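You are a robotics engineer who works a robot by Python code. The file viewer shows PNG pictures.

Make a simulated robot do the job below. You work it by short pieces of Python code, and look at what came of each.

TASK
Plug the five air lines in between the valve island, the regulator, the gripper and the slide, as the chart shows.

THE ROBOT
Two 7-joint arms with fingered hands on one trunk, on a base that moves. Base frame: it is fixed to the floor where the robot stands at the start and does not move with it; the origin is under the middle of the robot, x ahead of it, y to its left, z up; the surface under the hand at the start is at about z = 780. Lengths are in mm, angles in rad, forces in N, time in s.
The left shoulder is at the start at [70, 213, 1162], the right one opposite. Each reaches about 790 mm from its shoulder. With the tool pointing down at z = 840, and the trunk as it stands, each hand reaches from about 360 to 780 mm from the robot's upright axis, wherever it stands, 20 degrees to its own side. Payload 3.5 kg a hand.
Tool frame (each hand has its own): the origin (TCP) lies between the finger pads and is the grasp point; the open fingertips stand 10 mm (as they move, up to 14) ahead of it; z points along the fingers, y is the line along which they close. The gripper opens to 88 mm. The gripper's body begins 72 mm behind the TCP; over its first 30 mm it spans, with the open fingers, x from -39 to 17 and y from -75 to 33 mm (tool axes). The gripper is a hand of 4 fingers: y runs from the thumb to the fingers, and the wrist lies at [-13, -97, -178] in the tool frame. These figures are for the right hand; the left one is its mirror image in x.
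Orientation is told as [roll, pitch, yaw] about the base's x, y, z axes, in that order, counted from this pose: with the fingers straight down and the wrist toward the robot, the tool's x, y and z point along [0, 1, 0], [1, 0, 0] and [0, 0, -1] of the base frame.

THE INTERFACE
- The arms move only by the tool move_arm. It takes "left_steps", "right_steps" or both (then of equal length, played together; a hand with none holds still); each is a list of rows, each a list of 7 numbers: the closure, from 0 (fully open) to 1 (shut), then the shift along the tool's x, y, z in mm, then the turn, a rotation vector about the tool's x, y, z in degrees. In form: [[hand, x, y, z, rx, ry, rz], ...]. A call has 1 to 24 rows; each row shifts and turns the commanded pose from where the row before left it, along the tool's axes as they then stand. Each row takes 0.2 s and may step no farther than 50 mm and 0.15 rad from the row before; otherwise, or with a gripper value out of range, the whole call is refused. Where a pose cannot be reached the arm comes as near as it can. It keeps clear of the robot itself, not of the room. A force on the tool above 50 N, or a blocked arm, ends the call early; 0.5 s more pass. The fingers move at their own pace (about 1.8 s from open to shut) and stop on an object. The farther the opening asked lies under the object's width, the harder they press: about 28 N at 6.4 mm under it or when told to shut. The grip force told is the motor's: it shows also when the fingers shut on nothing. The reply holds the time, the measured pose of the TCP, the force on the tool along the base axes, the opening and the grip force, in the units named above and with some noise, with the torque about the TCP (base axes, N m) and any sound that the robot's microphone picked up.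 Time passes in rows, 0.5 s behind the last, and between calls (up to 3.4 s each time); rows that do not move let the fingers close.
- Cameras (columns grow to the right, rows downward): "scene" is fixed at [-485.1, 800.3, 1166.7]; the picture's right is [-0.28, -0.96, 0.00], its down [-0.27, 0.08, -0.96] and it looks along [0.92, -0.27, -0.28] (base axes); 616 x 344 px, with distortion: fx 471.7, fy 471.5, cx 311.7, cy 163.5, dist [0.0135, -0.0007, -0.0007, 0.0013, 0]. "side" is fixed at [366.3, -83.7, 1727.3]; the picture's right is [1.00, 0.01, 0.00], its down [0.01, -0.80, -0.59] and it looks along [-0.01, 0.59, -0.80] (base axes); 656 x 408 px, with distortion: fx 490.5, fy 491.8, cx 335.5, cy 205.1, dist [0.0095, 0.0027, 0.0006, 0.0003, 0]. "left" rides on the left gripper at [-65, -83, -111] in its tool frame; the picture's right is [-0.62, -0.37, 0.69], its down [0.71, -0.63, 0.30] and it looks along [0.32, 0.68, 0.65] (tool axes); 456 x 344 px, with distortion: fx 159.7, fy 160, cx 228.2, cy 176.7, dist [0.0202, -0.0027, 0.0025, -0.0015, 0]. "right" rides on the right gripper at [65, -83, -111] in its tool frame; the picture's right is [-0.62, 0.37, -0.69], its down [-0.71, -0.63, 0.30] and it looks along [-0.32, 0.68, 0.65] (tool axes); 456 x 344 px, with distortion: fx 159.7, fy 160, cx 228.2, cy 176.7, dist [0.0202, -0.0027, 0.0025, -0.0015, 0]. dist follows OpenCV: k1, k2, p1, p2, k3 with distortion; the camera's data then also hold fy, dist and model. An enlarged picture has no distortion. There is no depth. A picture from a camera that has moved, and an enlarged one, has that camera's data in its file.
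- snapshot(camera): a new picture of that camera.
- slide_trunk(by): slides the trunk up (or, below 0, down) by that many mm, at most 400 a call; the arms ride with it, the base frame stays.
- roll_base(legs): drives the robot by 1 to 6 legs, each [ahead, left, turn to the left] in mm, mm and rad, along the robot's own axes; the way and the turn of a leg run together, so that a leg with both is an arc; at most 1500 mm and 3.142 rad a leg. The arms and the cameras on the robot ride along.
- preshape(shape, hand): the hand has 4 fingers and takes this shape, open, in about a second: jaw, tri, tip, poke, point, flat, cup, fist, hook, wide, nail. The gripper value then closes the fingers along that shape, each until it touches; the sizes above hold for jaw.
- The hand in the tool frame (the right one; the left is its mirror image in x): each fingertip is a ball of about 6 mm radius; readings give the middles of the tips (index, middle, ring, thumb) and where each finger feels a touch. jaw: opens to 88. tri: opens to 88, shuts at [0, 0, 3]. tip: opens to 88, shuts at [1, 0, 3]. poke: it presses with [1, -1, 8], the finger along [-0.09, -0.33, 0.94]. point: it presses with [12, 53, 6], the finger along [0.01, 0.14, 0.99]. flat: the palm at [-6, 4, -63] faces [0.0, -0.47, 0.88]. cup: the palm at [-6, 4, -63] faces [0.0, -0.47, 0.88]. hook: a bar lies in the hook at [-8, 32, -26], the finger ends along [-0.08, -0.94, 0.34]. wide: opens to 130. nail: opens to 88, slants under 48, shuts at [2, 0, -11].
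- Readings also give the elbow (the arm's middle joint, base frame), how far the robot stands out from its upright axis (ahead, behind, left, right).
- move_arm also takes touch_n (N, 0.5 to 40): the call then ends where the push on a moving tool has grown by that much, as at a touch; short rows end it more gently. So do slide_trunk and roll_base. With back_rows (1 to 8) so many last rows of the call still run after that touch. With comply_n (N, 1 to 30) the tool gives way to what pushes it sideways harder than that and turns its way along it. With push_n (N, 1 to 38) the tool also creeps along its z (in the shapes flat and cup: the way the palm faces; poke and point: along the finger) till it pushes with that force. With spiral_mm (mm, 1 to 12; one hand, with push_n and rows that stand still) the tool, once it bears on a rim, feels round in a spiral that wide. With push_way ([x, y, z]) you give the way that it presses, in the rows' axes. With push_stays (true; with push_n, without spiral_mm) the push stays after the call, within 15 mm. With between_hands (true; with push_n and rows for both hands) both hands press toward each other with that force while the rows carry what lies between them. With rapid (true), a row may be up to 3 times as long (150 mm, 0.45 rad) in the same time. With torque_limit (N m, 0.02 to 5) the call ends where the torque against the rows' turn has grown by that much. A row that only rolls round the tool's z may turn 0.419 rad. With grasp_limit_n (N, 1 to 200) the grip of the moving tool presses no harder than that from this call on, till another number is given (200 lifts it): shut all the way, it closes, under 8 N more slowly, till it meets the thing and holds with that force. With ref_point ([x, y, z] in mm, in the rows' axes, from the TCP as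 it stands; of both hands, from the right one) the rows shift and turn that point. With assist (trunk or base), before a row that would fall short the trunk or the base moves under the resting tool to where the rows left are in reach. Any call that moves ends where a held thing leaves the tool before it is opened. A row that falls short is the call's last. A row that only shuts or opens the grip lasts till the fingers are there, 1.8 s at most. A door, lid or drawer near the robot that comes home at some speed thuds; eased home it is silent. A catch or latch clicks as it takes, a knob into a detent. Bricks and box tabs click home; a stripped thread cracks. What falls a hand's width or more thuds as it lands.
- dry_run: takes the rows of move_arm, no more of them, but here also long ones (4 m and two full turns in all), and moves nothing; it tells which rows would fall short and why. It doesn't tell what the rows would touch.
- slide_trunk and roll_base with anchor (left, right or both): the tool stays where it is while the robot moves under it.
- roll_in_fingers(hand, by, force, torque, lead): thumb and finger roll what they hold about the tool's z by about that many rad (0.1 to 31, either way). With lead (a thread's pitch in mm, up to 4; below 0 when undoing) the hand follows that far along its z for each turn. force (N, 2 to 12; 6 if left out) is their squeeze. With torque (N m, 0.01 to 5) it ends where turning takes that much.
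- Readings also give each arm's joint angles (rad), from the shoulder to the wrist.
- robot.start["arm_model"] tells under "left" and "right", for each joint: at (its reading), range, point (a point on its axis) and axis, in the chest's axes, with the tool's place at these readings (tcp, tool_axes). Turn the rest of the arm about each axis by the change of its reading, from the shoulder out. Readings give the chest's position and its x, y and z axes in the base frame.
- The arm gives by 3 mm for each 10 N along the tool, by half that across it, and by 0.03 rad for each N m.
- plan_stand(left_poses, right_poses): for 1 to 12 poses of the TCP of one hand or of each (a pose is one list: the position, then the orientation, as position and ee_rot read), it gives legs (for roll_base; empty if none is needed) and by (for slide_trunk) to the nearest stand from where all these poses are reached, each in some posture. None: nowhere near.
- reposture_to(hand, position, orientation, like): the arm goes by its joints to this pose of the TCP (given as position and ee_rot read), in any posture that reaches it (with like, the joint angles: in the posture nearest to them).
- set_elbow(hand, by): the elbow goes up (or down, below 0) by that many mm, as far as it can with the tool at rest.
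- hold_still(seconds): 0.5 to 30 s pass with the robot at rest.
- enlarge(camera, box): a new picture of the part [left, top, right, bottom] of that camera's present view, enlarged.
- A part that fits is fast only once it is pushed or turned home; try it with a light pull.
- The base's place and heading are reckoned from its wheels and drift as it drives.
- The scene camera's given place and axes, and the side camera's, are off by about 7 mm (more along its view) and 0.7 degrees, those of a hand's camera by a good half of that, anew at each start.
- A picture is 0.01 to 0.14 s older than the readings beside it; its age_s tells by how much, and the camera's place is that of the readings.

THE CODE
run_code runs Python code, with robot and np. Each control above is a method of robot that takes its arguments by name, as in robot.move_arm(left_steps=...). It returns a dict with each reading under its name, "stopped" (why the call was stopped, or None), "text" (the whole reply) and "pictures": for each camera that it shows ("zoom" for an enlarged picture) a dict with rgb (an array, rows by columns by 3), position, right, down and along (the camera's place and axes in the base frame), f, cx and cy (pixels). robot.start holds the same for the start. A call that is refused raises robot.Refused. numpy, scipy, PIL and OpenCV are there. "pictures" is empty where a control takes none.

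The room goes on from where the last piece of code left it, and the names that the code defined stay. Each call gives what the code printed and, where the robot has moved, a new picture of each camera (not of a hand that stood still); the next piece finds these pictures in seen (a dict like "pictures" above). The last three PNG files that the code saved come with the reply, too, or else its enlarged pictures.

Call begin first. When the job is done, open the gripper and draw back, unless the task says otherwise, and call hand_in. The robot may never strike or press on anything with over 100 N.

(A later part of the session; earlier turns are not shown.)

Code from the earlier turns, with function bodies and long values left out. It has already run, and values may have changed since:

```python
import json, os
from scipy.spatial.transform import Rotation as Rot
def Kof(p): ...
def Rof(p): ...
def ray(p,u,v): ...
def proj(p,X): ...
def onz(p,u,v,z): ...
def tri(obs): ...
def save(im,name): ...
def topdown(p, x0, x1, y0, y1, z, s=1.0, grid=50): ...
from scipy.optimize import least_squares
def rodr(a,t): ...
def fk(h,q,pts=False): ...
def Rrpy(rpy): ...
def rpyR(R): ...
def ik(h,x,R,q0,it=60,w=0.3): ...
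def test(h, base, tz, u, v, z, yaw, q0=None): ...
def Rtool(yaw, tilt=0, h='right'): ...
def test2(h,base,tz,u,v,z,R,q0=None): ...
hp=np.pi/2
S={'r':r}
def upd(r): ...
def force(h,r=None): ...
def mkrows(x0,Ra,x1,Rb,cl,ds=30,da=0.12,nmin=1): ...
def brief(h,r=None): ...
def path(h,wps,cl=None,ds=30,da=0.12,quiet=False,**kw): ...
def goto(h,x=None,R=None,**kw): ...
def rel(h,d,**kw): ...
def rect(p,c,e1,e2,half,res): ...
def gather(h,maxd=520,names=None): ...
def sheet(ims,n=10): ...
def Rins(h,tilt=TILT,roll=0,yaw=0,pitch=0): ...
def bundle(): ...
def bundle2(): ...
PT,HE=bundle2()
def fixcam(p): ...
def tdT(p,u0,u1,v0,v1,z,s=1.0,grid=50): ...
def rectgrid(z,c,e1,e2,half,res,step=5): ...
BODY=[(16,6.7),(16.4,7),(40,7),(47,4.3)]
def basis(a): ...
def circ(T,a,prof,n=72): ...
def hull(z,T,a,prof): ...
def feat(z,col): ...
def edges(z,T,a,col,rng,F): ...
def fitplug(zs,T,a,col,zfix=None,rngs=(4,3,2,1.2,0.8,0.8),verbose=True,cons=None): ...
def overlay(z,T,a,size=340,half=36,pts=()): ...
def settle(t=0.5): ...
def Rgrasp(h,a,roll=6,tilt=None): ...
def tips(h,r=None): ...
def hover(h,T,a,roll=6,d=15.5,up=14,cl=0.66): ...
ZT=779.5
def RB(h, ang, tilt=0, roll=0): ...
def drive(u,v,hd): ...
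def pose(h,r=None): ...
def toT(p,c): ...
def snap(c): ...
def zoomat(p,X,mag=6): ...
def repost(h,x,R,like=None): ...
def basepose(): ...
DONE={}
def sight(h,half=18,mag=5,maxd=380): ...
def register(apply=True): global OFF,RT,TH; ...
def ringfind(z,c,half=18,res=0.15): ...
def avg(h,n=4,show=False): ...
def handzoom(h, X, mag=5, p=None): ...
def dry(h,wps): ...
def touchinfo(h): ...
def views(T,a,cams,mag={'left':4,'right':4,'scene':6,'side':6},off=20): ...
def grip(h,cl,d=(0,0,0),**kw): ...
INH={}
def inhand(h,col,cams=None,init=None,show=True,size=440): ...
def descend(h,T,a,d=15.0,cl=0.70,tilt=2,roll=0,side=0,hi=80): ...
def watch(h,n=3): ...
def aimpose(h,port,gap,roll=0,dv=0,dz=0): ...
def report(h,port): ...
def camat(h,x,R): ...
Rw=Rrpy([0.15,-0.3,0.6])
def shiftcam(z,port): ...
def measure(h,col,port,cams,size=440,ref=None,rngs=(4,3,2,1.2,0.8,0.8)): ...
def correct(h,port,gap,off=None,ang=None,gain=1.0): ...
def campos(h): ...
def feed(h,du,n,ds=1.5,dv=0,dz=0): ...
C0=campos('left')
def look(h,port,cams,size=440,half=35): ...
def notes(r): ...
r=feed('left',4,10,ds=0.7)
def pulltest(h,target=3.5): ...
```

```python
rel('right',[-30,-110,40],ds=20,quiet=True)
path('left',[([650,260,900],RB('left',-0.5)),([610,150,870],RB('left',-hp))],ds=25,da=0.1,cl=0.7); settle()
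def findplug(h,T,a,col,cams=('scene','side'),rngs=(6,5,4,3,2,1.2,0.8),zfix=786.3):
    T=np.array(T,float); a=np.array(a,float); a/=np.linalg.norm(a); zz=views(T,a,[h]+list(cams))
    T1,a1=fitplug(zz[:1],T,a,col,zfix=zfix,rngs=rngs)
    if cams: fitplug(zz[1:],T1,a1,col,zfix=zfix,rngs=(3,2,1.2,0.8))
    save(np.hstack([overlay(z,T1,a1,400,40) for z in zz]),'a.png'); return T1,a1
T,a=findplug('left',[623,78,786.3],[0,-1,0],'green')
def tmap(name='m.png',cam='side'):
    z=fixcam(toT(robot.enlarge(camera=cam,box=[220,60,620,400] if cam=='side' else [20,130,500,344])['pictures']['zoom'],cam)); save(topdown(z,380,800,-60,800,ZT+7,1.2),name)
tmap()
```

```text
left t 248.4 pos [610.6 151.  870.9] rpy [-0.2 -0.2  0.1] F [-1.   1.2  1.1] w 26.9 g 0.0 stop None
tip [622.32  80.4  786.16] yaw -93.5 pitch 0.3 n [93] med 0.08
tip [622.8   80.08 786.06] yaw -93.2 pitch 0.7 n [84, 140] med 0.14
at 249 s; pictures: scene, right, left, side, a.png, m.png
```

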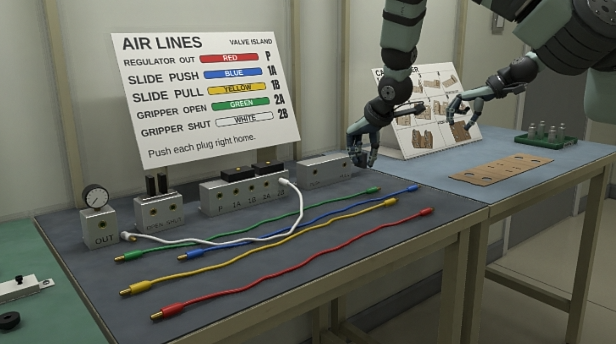

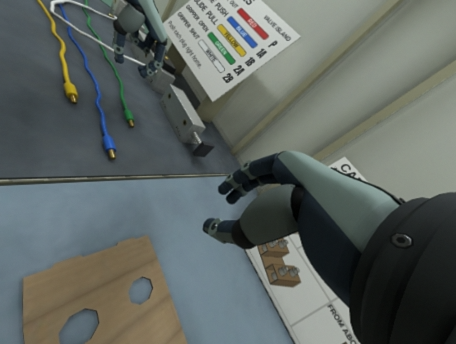

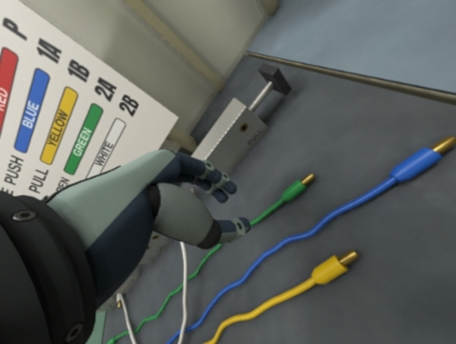

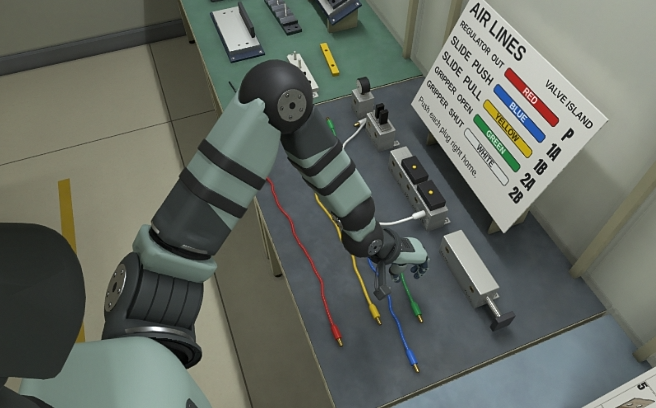

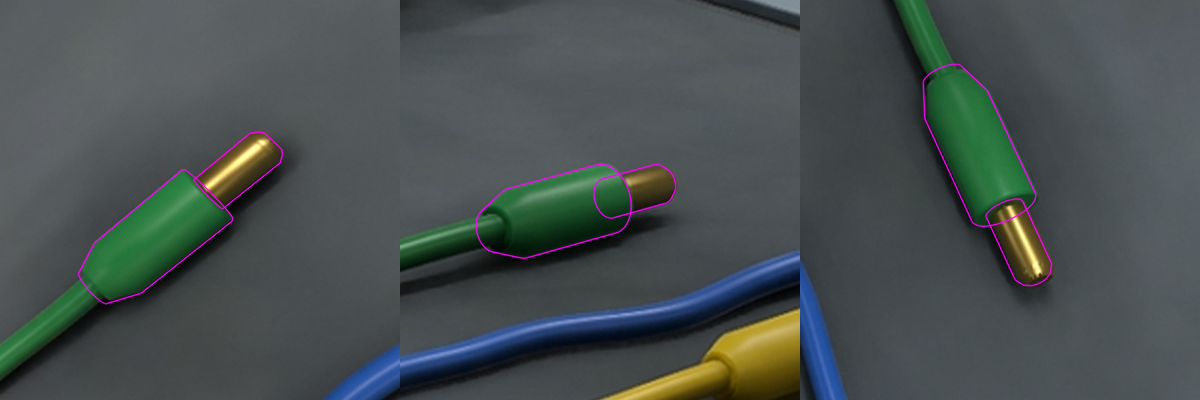

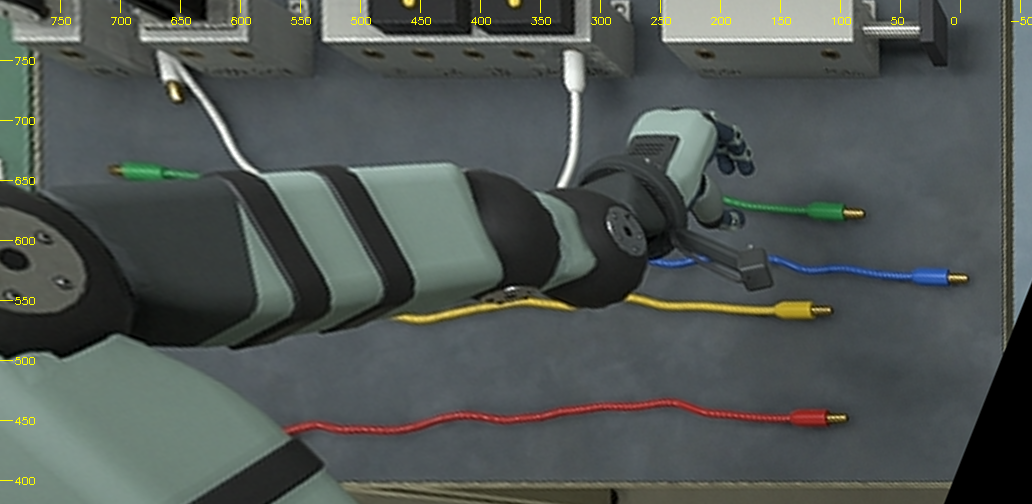

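```python
X=np.array([725,645,786.])
z1=zoomat(snap('scene'),X); z2=zoomat(snap('side'),X)
save(np.hstack([z1['rgb'][:344],z2['rgb'][30:374]]),'a.png')
```

```text
at 249 s; pictures: a.png
```

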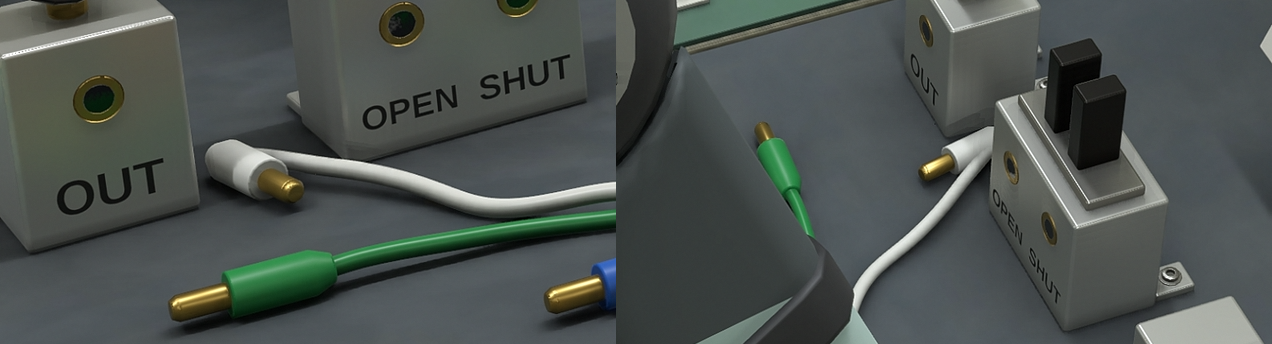

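```python
T=T+[0.25,-0.15,0]
descend('left',T,a,d=15,hi=60)
grip('left',1.0,grasp_limit_n=10)
rel('left',[0,0,12],ds=4,quiet=True); watch('left',2)
INH.pop('left',None); inhand('left','green',['left','scene','side'])
```

```text
left t 257.6 pos [624.1 111.2 790.4] rpy [-1.8 -0.2 -3.6] F [-0.3  1.1  0.1] w 27.0 g 0.0 stop stopped in row 17 (left hand): the force on the tool changed by as much as was asked; the commanded pose now lies on the row's line, as far along as the tool got
aim [624.5 111.3 791. ]
[[642.4 103.1 786.7]
 [644.8 116.8 787.5]
 [619.7 133.9 837. ]
 [604.1 112.4 788.5]]
left t 258.7 pos [624.3 111.2 790.3] rpy [-1.9 -0.2 -3.6] F [-0.8 -0.8  2. ] w 6.2 g 9.5 stop None
    ['left_touch: [[-7.3, 4.2, 3.3], [7.8, 6.3, 5.2], -, [-0.9, -13.3, 8.0]]']
[[-7.8, 8.1, 4.3], [6.9, 9.3, 3.7], [20.9, -5.7, -47.3], [0.0, -14.5, 2.7]] ['left_touch: [[-7.3, 4.2, 3.3], [7.8, 6.3, 5.2], -, [-0.9, -13.3, 8.0]]']
5.5 10.2 [[-7.8, 8.1, 4.3], [7.5, 9.9, 1.9], [0.2, -11.1, 3.1]] ['left_touch: [[-8.0, 3.9, 3.1], [8.3, 5.3, 1.9], -, [-0.1, -9.5, 4.0]]'] [ 0.   0.  -1.6]
5.5 10.4 [[-7.8, 8.1, 4.3], [7.5, 9.9, 1.9], [0.2, -11.1, 3.1]] ['left_touch: [[-7.5, 3.6, 3.5], [7.9, 6.3, 1.2], -, [-1.3, -8.5, 3.7]]'] [ 0.5 -0.4 -1. ]
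tip [618.51  82.05 796.88] yaw -98.2 pitch -0.7 n [80, 65, 105] med 0.15
in tool [-29.99  -4.48   5.72] [-0.996 -0.081  0.042] yc -1.05
at 261 s; pictures: scene, left, side, a.png
```

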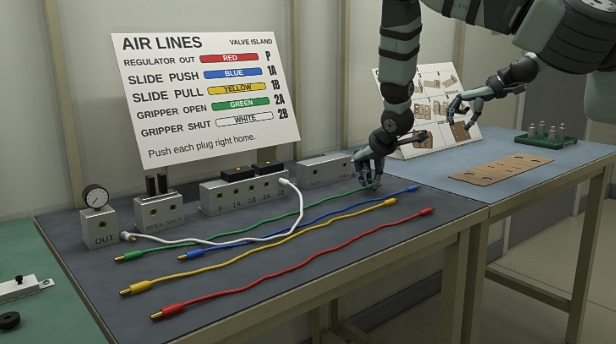

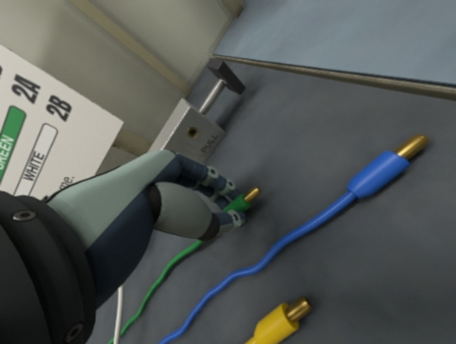

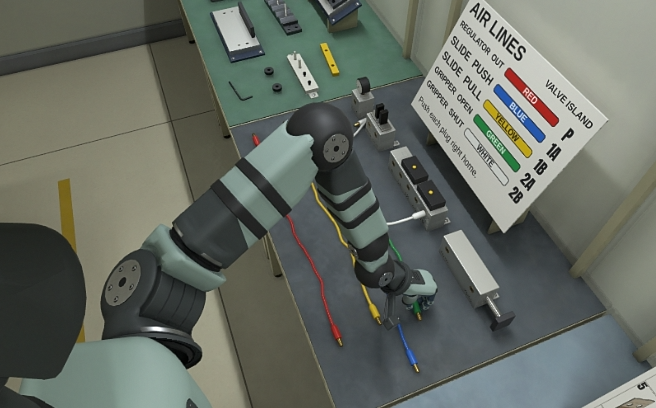

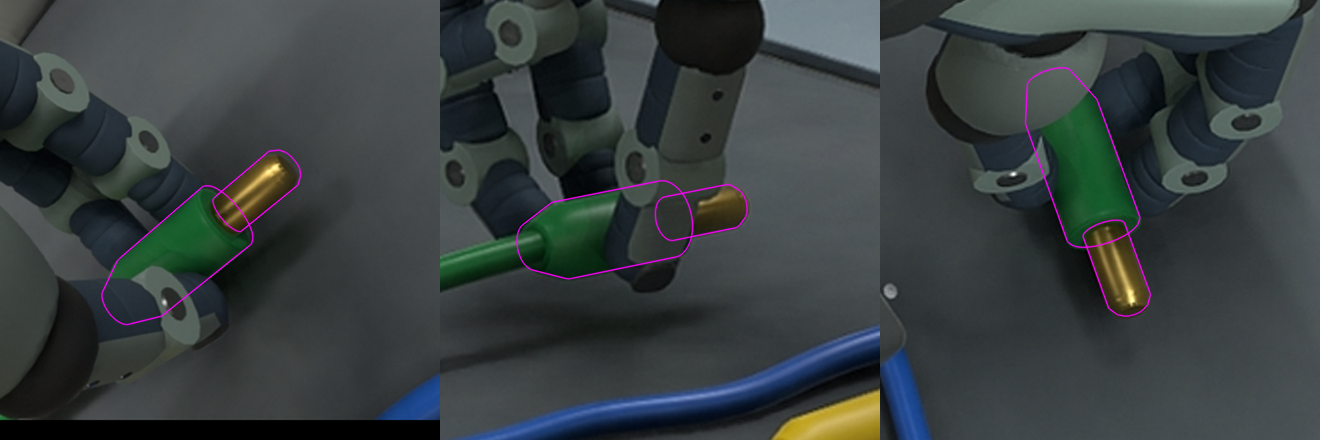

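```python
x,R=pose('left')
path('left',[(x+[-5,5,30],R),([600,170,845],RB('left',-0.7)),([615,250,858],RB('left',0))],ds=15,da=0.06)
x,R=aimpose('left','2A',25)
path('left',[([650,335,858],R),(x,R)],ds=12,da=0.05)
goto('right',[610,-60,880],Rw,ds=20,da=0.08,quiet=True); settle()
zz=measure('left','green','2A',['left','right','scene'],ref='1A'); watch('left',1)
```

```text
left t 268.1 pos [614.3 250.4 858.1] rpy [ 0.   0.3 90.2] F [ 0.9 -0.5 -0.6] w 5.8 g 10.2 stop None
    ['left_touch: [[-6.7, 4.2, 3.8], [8.7, 4.9, 2.6], -, [0.0, -7.8, 3.0]]']
left t 271.1 pos [682.8 341.4 827. ] rpy [-2.8  0.  94.7] F [-0.7  0.3 -0.2] w 5.9 g 10.3 stop None
    ['left_touch: [[-5.7, 4.2, 4.0], [8.5, 5.7, 2.6], -, [0.7, -8.4, 3.0]]']
ring right [ 0.   -0.28  2.79] 0.02
ring scene [ 0.   -0.07  0.  ] 0.96
tip [716.79 343.21 820.91] yaw 0.5 pitch -0.3 n [69, 102, 0] med 0.14
in tool [-33.85  -0.96   7.64] [-0.996 -0.075  0.051] yc -1.9
tip-port [-20.84   3.49  -2.63] yaw 0.5 pitch -0.3
7.2 10.0 [[-7.2, 7.7, 3.9], [6.8, 9.2, 3.0], [-0.3, -12.2, 2.8]] ['left_touch: [[-7.1, 4.9, 2.6], [7.3, 5.0, 2.5], -, [0.4, -7.8, 3.0]]'] [-0.  -0.1 -0.1]
at 274 s; pictures: scene, right, left, side, a.png
```

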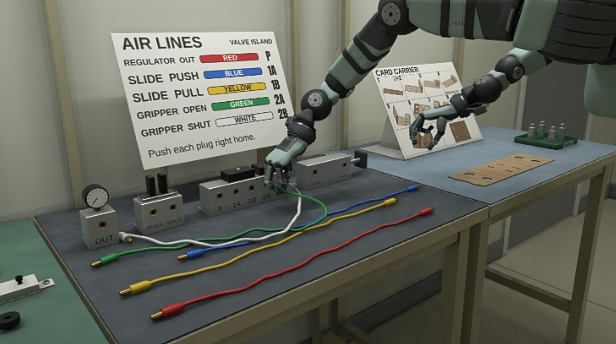

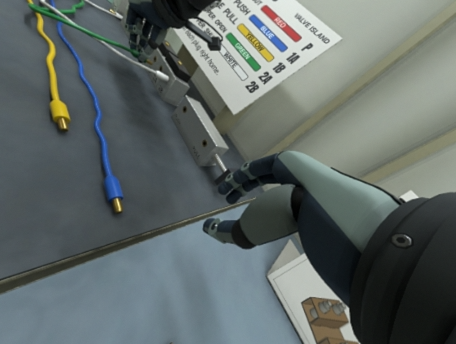

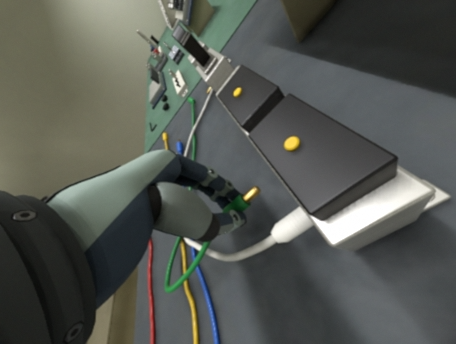

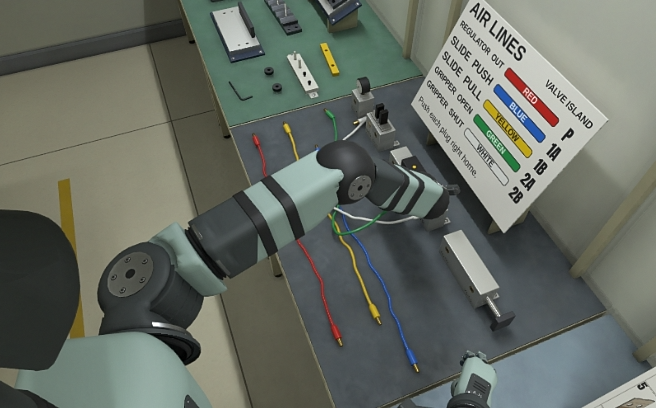

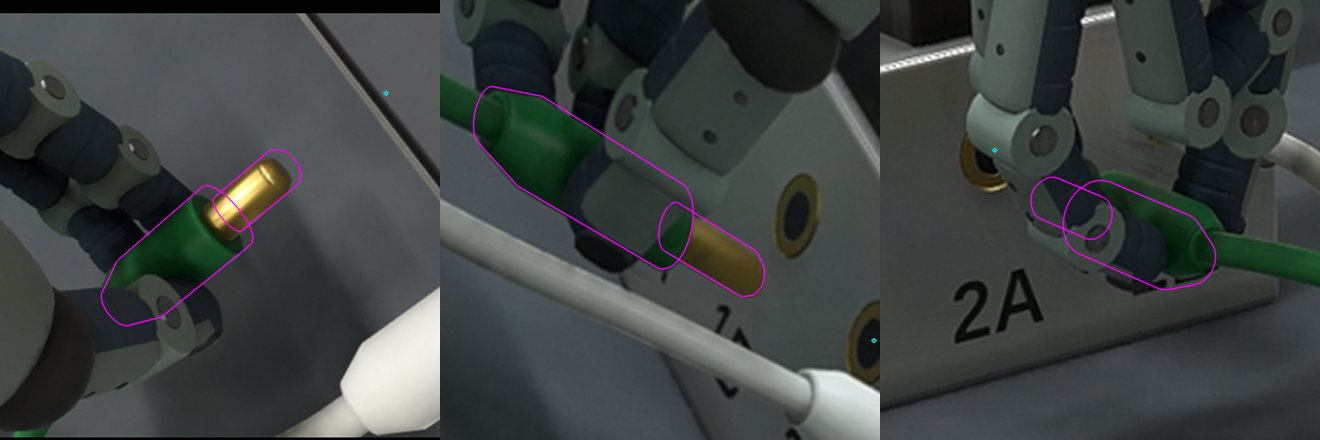

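```python
def shifted(z,o):
    q=dict(z); q['position']=z['position']+o[0]*z['right']+o[1]*z['down']; return q
def fitplug2(zs,T,a,col,sig,cons=None,rngs=(4,3,2,1.2,0.8,0.8)):
    T=np.array(T,float); a=np.array(a,float); a/=np.linalg.norm(a); Fs=[(feat(z,'pin'),feat(z,col)) for z in zs]; O=np.zeros((len(zs),2))
    for rng in rngs:
        E=[edges(shifted(z,o),T,a,col,rng,F) for z,F,o in zip(zs,Fs,O)]; e1,e2=basis(a)
        EE=[(np.array([k[0] for k in e]),np.array([k[1] for k in e]),np.array([k[2] for k in e]),e[0][3]) if len(e)>8 else None for e in E]
        def par(x):
            aa=a+e1*x[3]/30+e2*x[4]/30; aa/=np.linalg.norm(aa); return T+x[:3],aa,O+x[5:].reshape(-1,2)
        def resall(x):
            TT,aa,OO=par(x); B=np.array([aa,*basis(aa)]); out=[]
            for z,e,o in zip(zs,EE,OO):
                if e is not None: out+=list(((proj(shifted(z,o),TT+e[0]@B)-e[2])*e[1]).sum(1)*e[3])
            out+=list(x[:5]*0.02)+list((OO/np.array(sig)[:,None]*0.03).ravel())*25
            if cons is not None: out+=list(cons(TT,aa))
            return np.array(out)
        s=least_squares(resall,np.zeros(5+2*len(zs)),loss='cauchy',f_scale=max(0.2,rng/5)); T,a,O=par(s.x)
    print('n',[len(e) for e in E],'offs',O.round(2).tolist()); return T,a,[shifted(z,o) for z,o in zip(zs,O)]
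def shiftcam(z,X0,p=None):
    best=None
    for k in sorted(PT,key=lambda k:np.linalg.norm(PT[k]-X0))[:5]:
        if k in DONE: continue
        uv=proj(z,PT[k])[0]; hh,w=z['rgb'].shape[:2]; zk=z if (25<uv[0]<w-25 and 25<uv[1]<hh-25) else zoomat(p,PT[k])
        X,sc,vis=ringfind(zk,PT[k],half=16)
        if sc>0.85: best=k; break
    if best is None: print('no ring',z['cam']); return z,False
    print('ring',z['cam'],k,(X-PT[k]).round(2),round(sc,2))
    d0=X-z['position']; d1=PT[k]-z['position']; d0/=np.linalg.norm(d0); d1/=np.linalg.norm(d1); M=Rot.from_rotvec(np.cross(d0,d1)).as_matrix(); q=dict(z)
    for kk in('right','down','along'): q[kk]=M@z[kk]
    return q,True
def measure(h,col,port,cams,size=440,rngs=(4,3,2,1.2,0.8,0.8)):
    x,R=pose(h); T=x+R@INH[h][0]; a=R@INH[h][1]; a/=np.linalg.norm(a); zz=[];sig=[]
    for c in cams:
        p=snap(c); z=zoomat(p,T-a*12,4 if c==h else 6); s=0.7
        if c!=h:
            z,ok=shiftcam(z,T,p); s=0.4 if ok else (0.7 if c in('scene','side') else 2.0)
        zz.append(z); sig.append(s)
    ft=np.array(S['r'][h+'_fingertips']); yc=((ft[0,1]+ft[1,1])/2+ft[3,1])/2
    def cons(TT,aa):
        t=R.T@(TT-x); al=R.T@aa; c=t-al*(t[0]/al[0]); return [(c[1]-yc)/1.3*0.03]*25+[(c[2]-3.5)/1.8*0.03]*25
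    T,a,zz=fitplug2(zz,T,a,col,sig,cons,rngs); INH[h]=(R.T@(T-x),R.T@a); print('in tool',INH[h][0].round(2),INH[h][1].round(3),'yc',round(yc,1)); report(h,port)
    save(np.hstack([overlay(z,T,a,size,40,[PT[port]]) for z in zz]),'a.png'); return zz
INH['left']=(np.array([-31,-3.5,5.7]),np.array([-0.996,-0.08,0.045]))
zz=measure('left','green','2A',['left','right','scene'])
```

```text
ring right 2A [ 0.   -0.13 -0.8 ] 0.91
ring scene 1B [ 0.    0.04 -0.07] 0.95
n [89, 100, 20] offs [[1.3, -0.01], [-0.68, -0.13], [-0.77, 0.73]]
in tool [-32.44  -2.02   7.1 ] [-0.996 -0.051  0.069] yc -1.9
tip-port [-22.22   2.22  -2.05] yaw 1.8 pitch -1.3
at 274 s; pictures: a.png
```

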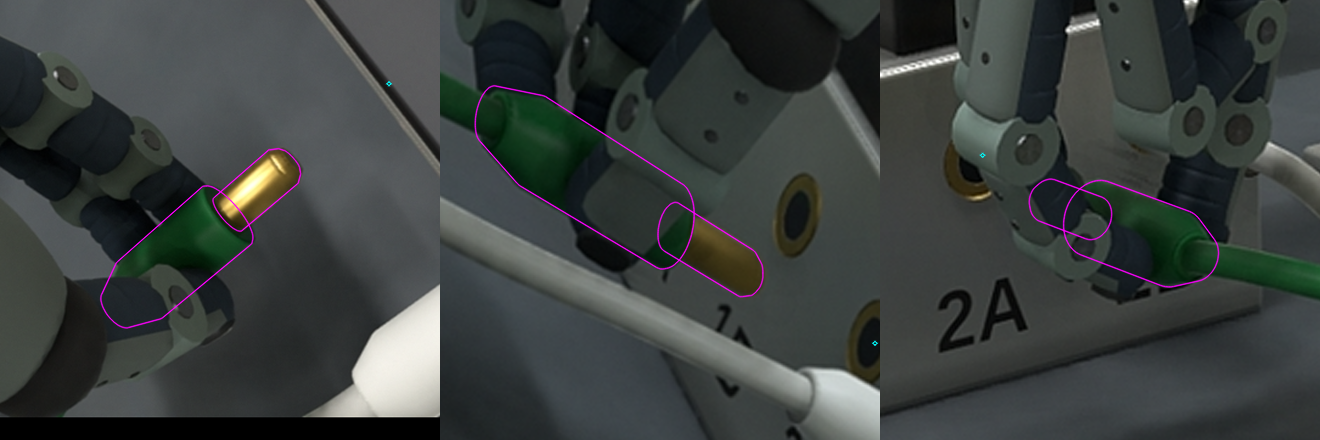

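```python
correct('left','2A',6,off=np.array([-22.3,1.9,-1.9]),ang=(1.5,-1.2)); settle()
C0=campos('left')
r=feed('left',14,3); watch('left',1)
look('left','2A',['left','right','scene'])
```

```text
left t 275.6 pos [698.7 340.7 828.2] rpy [-3.6 -0.1 93.1] F [ 0.1 -0.   0. ] w 7.2 g 9.6 stop None
    ['left_touch: [[-7.3, 4.1, 3.1], [7.5, 5.1, 1.1], -, [0.3, -8.0, 3.2]]']
left t 278.8 pos [710.8 339.9 828.6] rpy [-3.6 -0.1 93.1] F [-0.5  1.1 -1.3] w 7.2 g 10.3 stop stopped in row 10 (left hand): the force on the tool changed by as much as was asked; the commanded pose now lies on the row's line, as far along as the tool got
    ['left_touch: [[-6.5, 4.7, 3.2], [7.3, 4.9, 2.2], -, [-0.6, -7.9, 3.2]]']
moved [10.88 -0.86  0.4 ] []
7.2 10.2 [[-7.2, 7.7, 3.9], [6.8, 9.2, 3.0], [-0.3, -12.2, 2.8]] ['left_touch: [[-8.1, 4.3, 2.9], [6.9, 5.5, 2.1], -, [0.6, -7.7, 2.6]]'] [-0.5  0.3 -1.2]
at 279 s; pictures: scene, left, side, a.png
```

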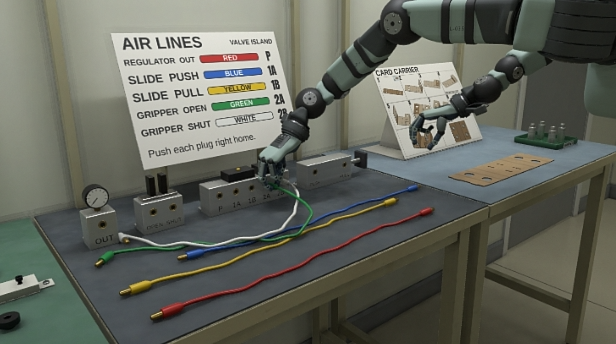

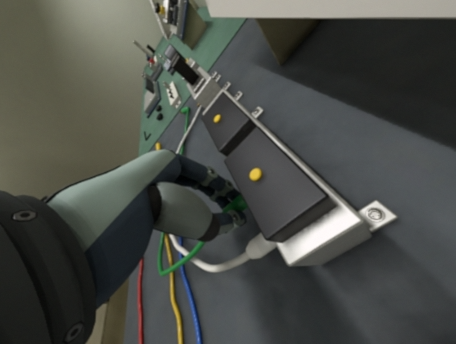

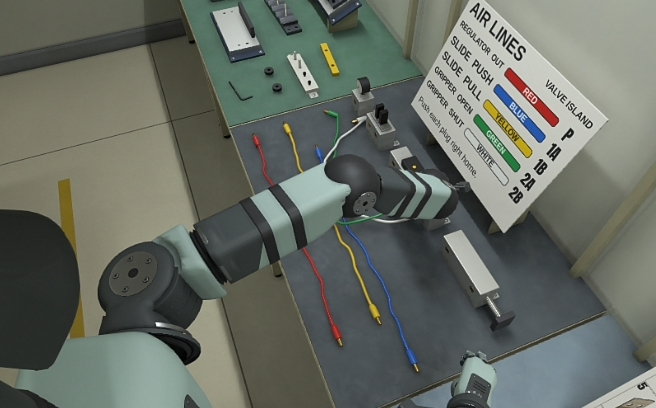

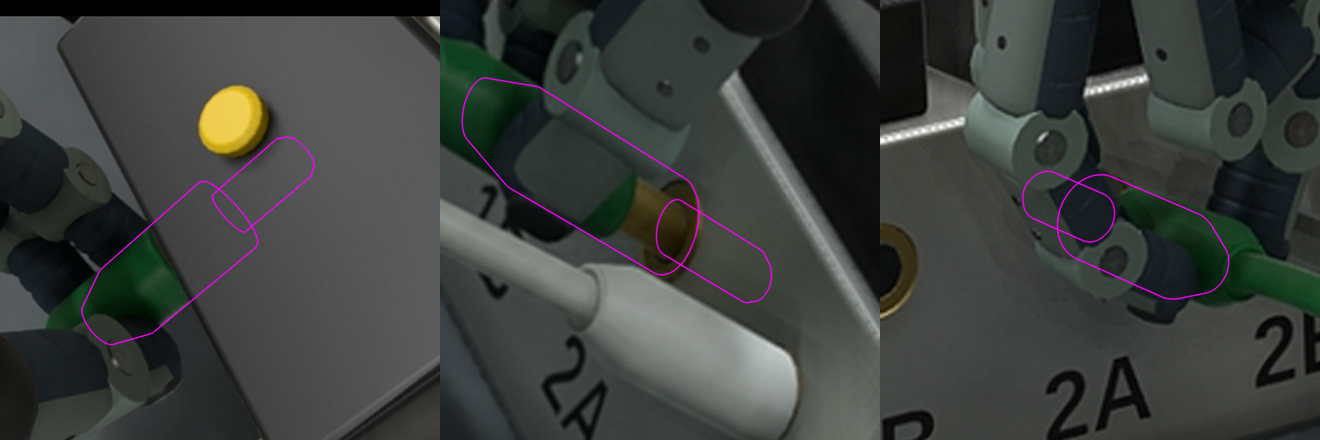

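```python
def heard(r): return [l for l in r['text'].split('\n') if l.startswith('heard')]
def pushhome(h,fmax=22,gl=20):
    c0=campos(h); r=rel(h,[5,0,0],ds=1.0,touch_n=7,quiet=True); snapd=heard(r)
    r=grip(h,1.0,grasp_limit_n=gl); snapd+=heard(r)
    for i in range(16):
        if snapd or -force(h)[0]>fmax: break
        f=force(h); r=rel(h,[1.5 if -f[0]<11 else 0.9,np.clip(f[1]*0.1,-.3,.3),np.clip((f[2]+0.4)*0.1,-.3,.3)],ds=0.8,quiet=True); snapd+=heard(r)
        r=settle(); snapd+=heard(r); print(i,force(h).round(1),(campos(h)-c0).round(1),r[h+'_grip_width'],snapd)
    return snapd
print(pushhome('left')); print(touchinfo('left'))
look('left','2A',['left','right','scene'])
```

```text
left t 281.7 pos [713.6 342.2 828. ] rpy [-3.6  0.2 93.6] F [-4.3  3.1 -0.7] w 5.3 g 20.1 stop None
    ['left_touch: [[-11.8, 3.6, 3.2], [8.3, 5.5, 1.7], -, [-1.1, -8.2, 3.0]]']
[[-12.0, 6.2, 2.5], [8.9, 8.7, 2.9], [20.6, -4.7, -55.2], [0.7, -12.6, 2.4]] ['left_touch: [[-11.8, 3.6, 3.2], [8.3, 5.5, 1.7], -, [-1.1, -8.2, 3.0]]']
0 [-2.3 -0.7 -0.8] [5.4 1.  0.7] 5.9 []
1 [-2.9 -0.6 -0.6] [7.6 0.5 0.3] 5.7 []
2 [-2.8 -0.3 -0.4] [7.9 0.5 0.3] 5.7 []
3 [-7.4  2.2 -0.9] [ 7.7  0.6 -0.4] 4.7 []
4 [-10.8   0.2   0.6] [ 8.9  1.5 -1. ] 4.7 []
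5 [-12.7  -0.1  -0.1] [10.4  3.1 -0.6] 4.8 []
6 [-12.4  -0.2   0.3] [10.7  2.8 -1. ] 4.8 []
7 [-13.4  -0.2   1.2] [10.7  2.8 -1. ] 4.8 []
8 [-9.3 -1.7 -0.7] [12.3  0.7 -1.5] 5.1 ['heard: snap']
['heard: snap']
['left_touch: [[-5.9, 4.5, 2.6], [9.8, 4.4, 2.3], -, [0.8, -8.5, 2.4]]']
at 292 s; pictures: scene, left, side, a.png
```

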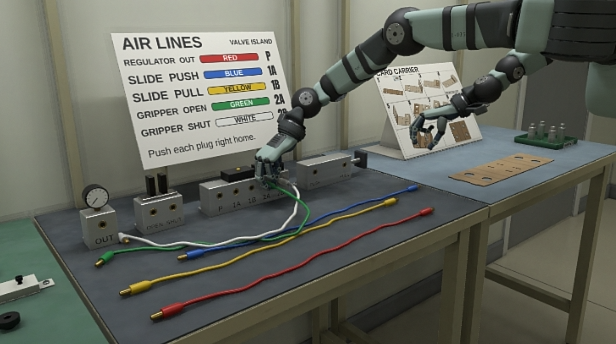

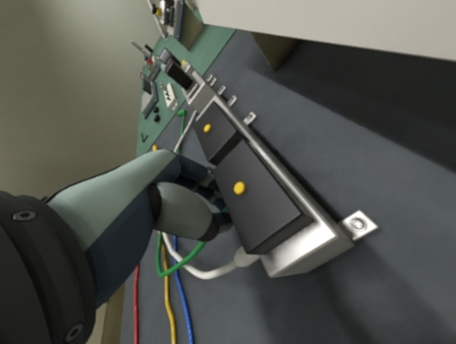

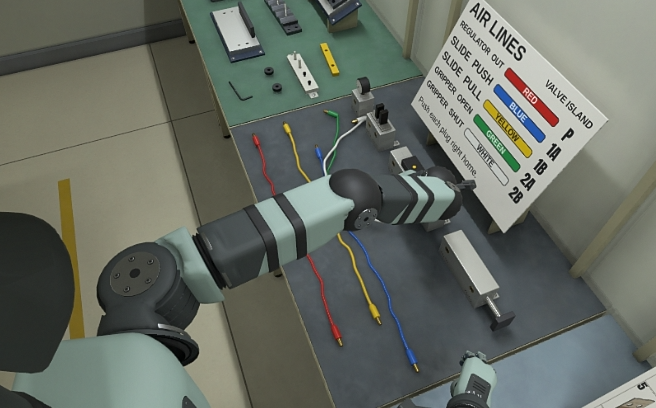

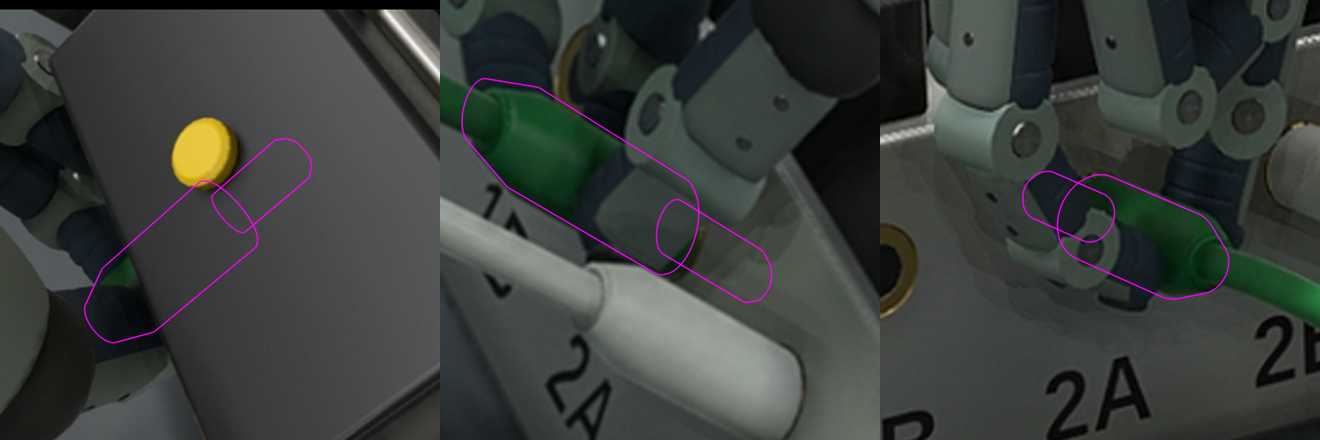

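```python
def finish(h,port,col,cl=0.745,cams=('scene',)):
    pulltest(h); rel(h,[0.8,0,0],quiet=True)
    r=grip(h,cl); notes(r)
    r=rel(h,[-3,0,8],ds=4,quiet=True); notes(r); r=rel(h,[-12,0,55],ds=10); notes(r)
    DONE[port]=col; look(h,port,cams); os.replace('a.png','b.png')
finish('left','2A','green',cams=('right','scene'))
rel('right',[-40,-150,60],ds=20,quiet=True)
path('left',[([640,230,900],RB('left',-0.6)),([560,70,870],RB('left',-hp))],ds=25,da=0.1,cl=0.7); settle()
T,a=findplug('left',[569,-7,786.3],[0,-1,0],'blue'); tmap()
```

```text
pull [-6.6 -0.6  0.2] [720.3 341.6 827.8]
pull [-2.9  0.7 -1.3] [718.3 341.3 827.6]
pull [ 0.5 -0.2 -1.6] [718.8 339.6 829.1]
pull [ 5.9 -0.3 -1.6] [718.6 339.5 829. ]
left t 299.8 pos [718.7 339.6 828.2] rpy [-3.8  0.2 93. ] F [-0.6 -0.4 -0.2] w 21.1 g 0.1 stop None
[[-7.2, 17.7, 3.8], [7.7, 16.8, 2.8], [21.3, -5.9, -47.2], [0.0, -18.0, 2.7]] []
[]
[]
left t 302.4 pos [701.3 341.1 893. ] rpy [-3.8  0.3 93. ] F [0.  0.5 0.1] w 21.1 g 0.1 stop None
[]
left t 308.7 pos [559.4  66.4 871.4] rpy [ 0.2 -0.1  0.3] F [ 0.1 -0.7  0.9] w 24.2 g 0.0 stop None
tip [568.86  -5.68 786.39] yaw -92.2 pitch -0.1 n [135] med 0.09
tip [568.96  -6.   786.03] yaw -92.2 pitch -0.0 n [107, 146] med 0.16
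at 309 s; pictures: scene, right, left, side, b.png, a.png, m.png
```

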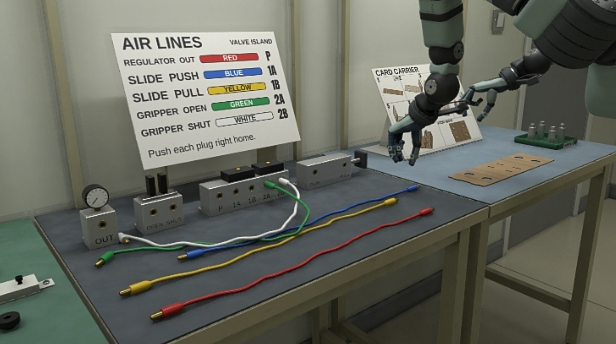

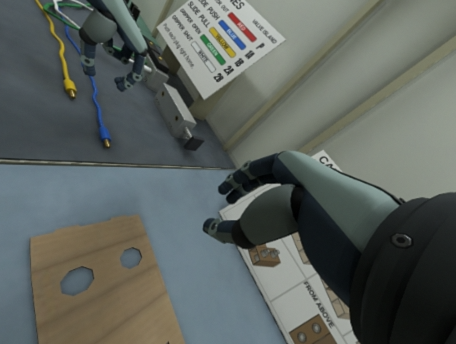

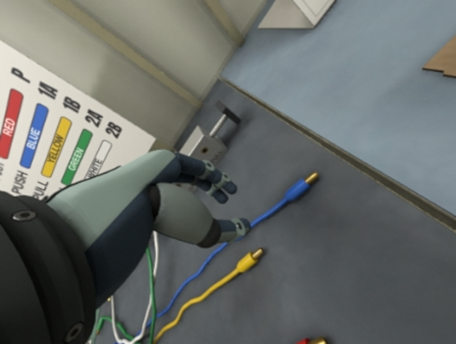

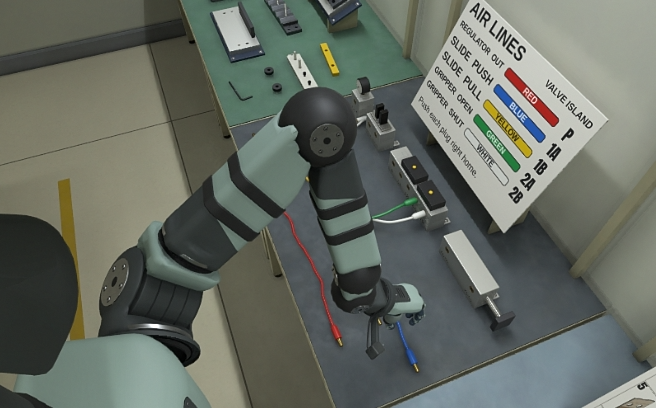

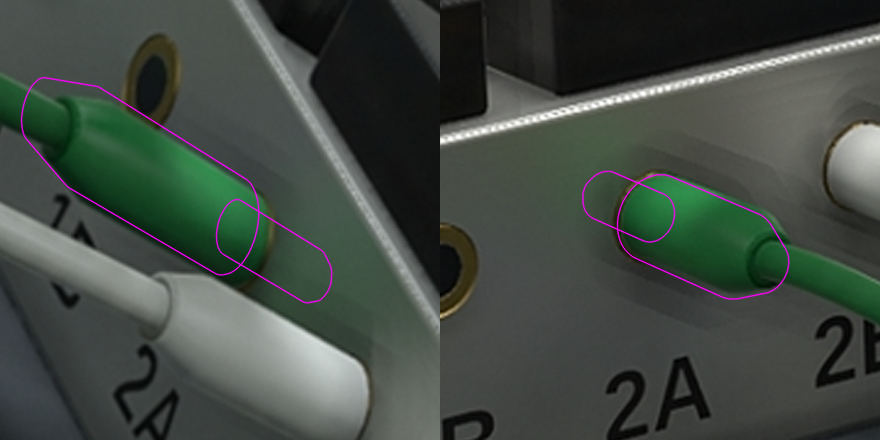

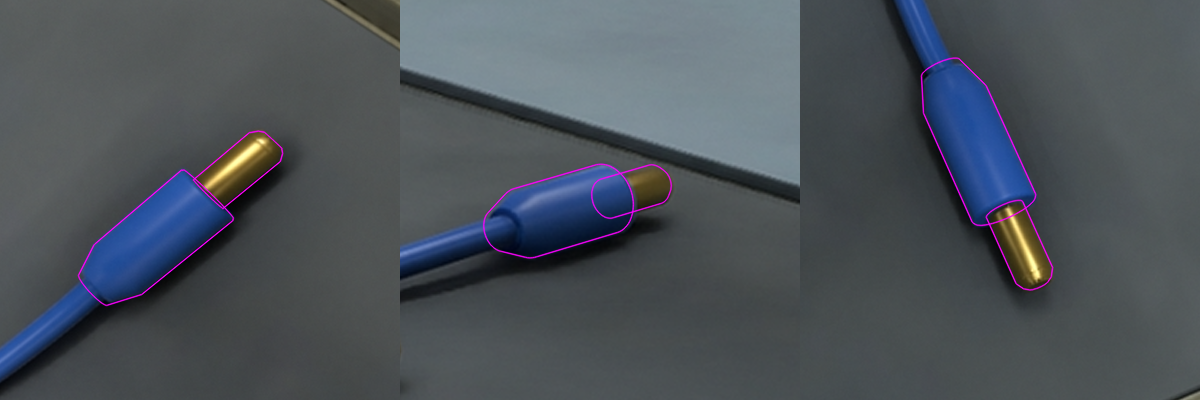

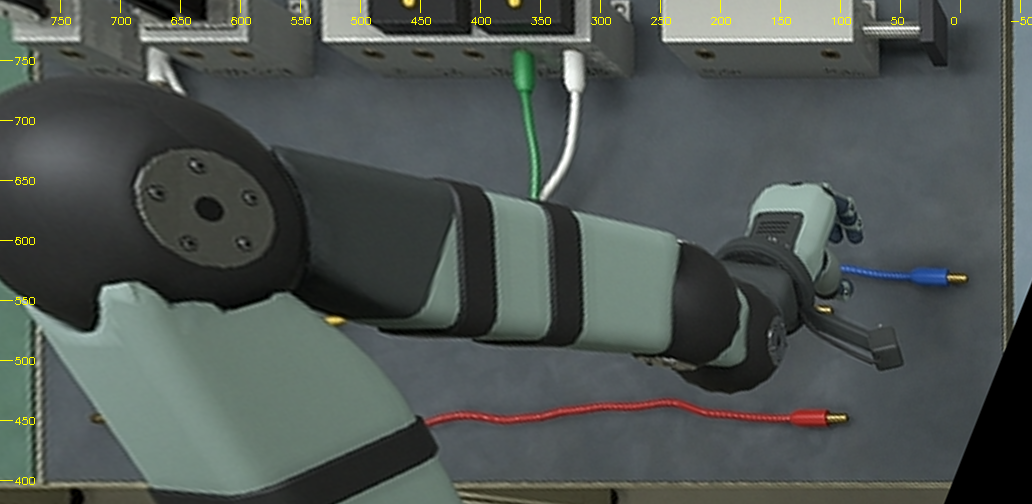

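```python
BODY[-1]=(46.3,4.3)
descend('left',T,a,d=15,hi=60)
grip('left',1.0,grasp_limit_n=10)
rel('left',[0,0,12],ds=4,quiet=True); watch('left',1)
INH.pop('left',None); inhand('left','blue',['left','scene','side']); os.replace('a.png','b.png')
```

```text
left t 318.0 pos [571.5  26.1 790.3] rpy [-1.9  0.2 -2. ] F [ 0.1  0.6 -0.4] w 24.5 g 0.0 stop stopped in row 16 (left hand): the force on the tool changed by as much as was asked; the commanded pose now lies on the row's line, as far along as the tool got
aim [570.1  25.4 791. ]
[[589.9  17.4 786.5]
 [590.5  33.1 787.6]
 [565.9  48.4 835.3]
 [553.4  26.3 787.6]]
left t 319.5 pos [571.4  26.1 790.3] rpy [-1.9  0.2 -2. ] F [-0.3 -0.1  0. ] w 9.5 g 10.5 stop None
    ['left_touch: [[-7.2, 6.5, 4.2], [7.3, 6.9, 2.5], -, [-0.3, -6.6, 3.3]]']
[[-8.2, 9.5, 3.7], [7.7, 12.0, 3.1], [21.1, -5.4, -50.4], [-0.2, -11.2, 2.4]] ['left_touch: [[-7.2, 6.5, 4.2], [7.3, 6.9, 2.5], -, [-0.3, -6.6, 3.3]]']
9.1 10.1 [[-8.2, 9.5, 3.7], [7.7, 12.0, 3.1], [-0.2, -11.2, 2.4]] ['left_touch: [[-7.5, 5.5, 3.3], [7.1, 6.3, 3.7], -, [-0.1, -7.8, 2.5]]'] [-0.4  0.4 -0.6]
tip [566.89  -5.49 797.21] yaw -96.3 pitch -1.0 n [88, 58, 108] med 0.16
in tool [-30.88  -1.25   4.43] [-0.996 -0.075  0.052] yc -0.22
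at 321 s; pictures: scene, left, side, b.png
```

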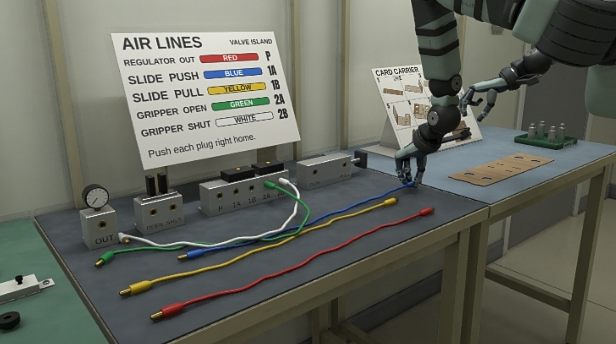

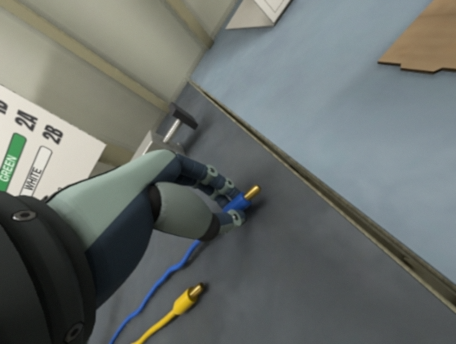

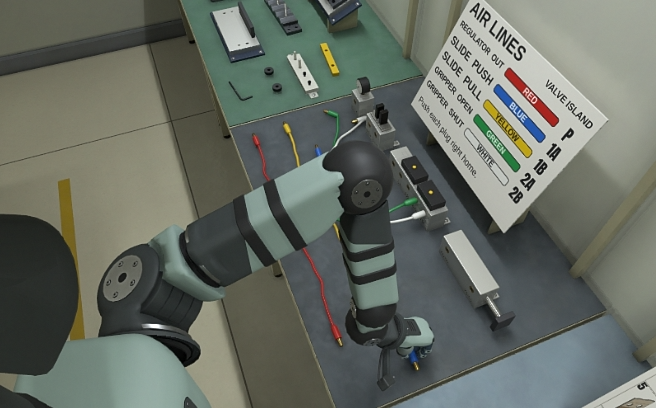

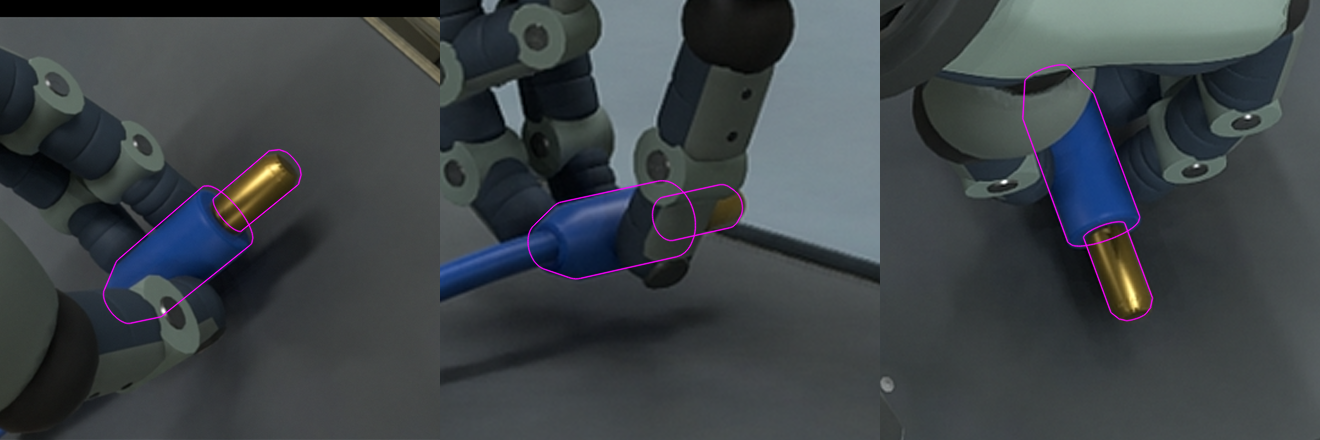

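```python
x,R=pose('left')
x1,R1=aimpose('left','PUSH',25)
path('left',[(x+[0,3,30],R),([620,60,838],RB('left',-0.7)),([660,130,835],R1),(x1,R1)],ds=15,da=0.06)
goto('right',[600,-140,885],Rw,ds=20,da=0.08,quiet=True); settle()
zz=measure('left','blue','PUSH',['left','right','scene']); watch('left',1)
```

```text
left t 330.1 pos [682.1 192.1 828.2] rpy [-3.   0.1 93.7] F [-0.2  0.5  0. ] w 7.7 g 10.1 stop None
    ['left_touch: [[-8.2, 6.3, 4.2], [7.2, 5.9, 3.6], -, [-1.0, -6.5, 4.9]]']
ring right PUSH [ 0.   -1.58  0.01] 0.95
ring scene PUSH [0.   0.07 0.04] 0.95
n [99, 78, 25] offs [[0.2, -0.86], [-0.25, -0.22], [0.39, 0.44]]
in tool [-34.03   1.12   6.47] [-1.   -0.03  0.  ] yc -0.6
tip-port [-21.18   0.85  -0.01] yaw 2.2 pitch 3.0
7.7 9.9 [[-8.2, 9.5, 3.7], [7.4, 9.8, 3.0], [0.6, -10.3, 1.6]] ['left_touch: [[-7.5, 5.7, 5.2], [7.3, 5.7, 4.3], -, [0.2, -6.9, 4.4]]'] [ 0.6 -0.5 -0.7]
at 333 s; pictures: scene, right, left, side, a.png
```

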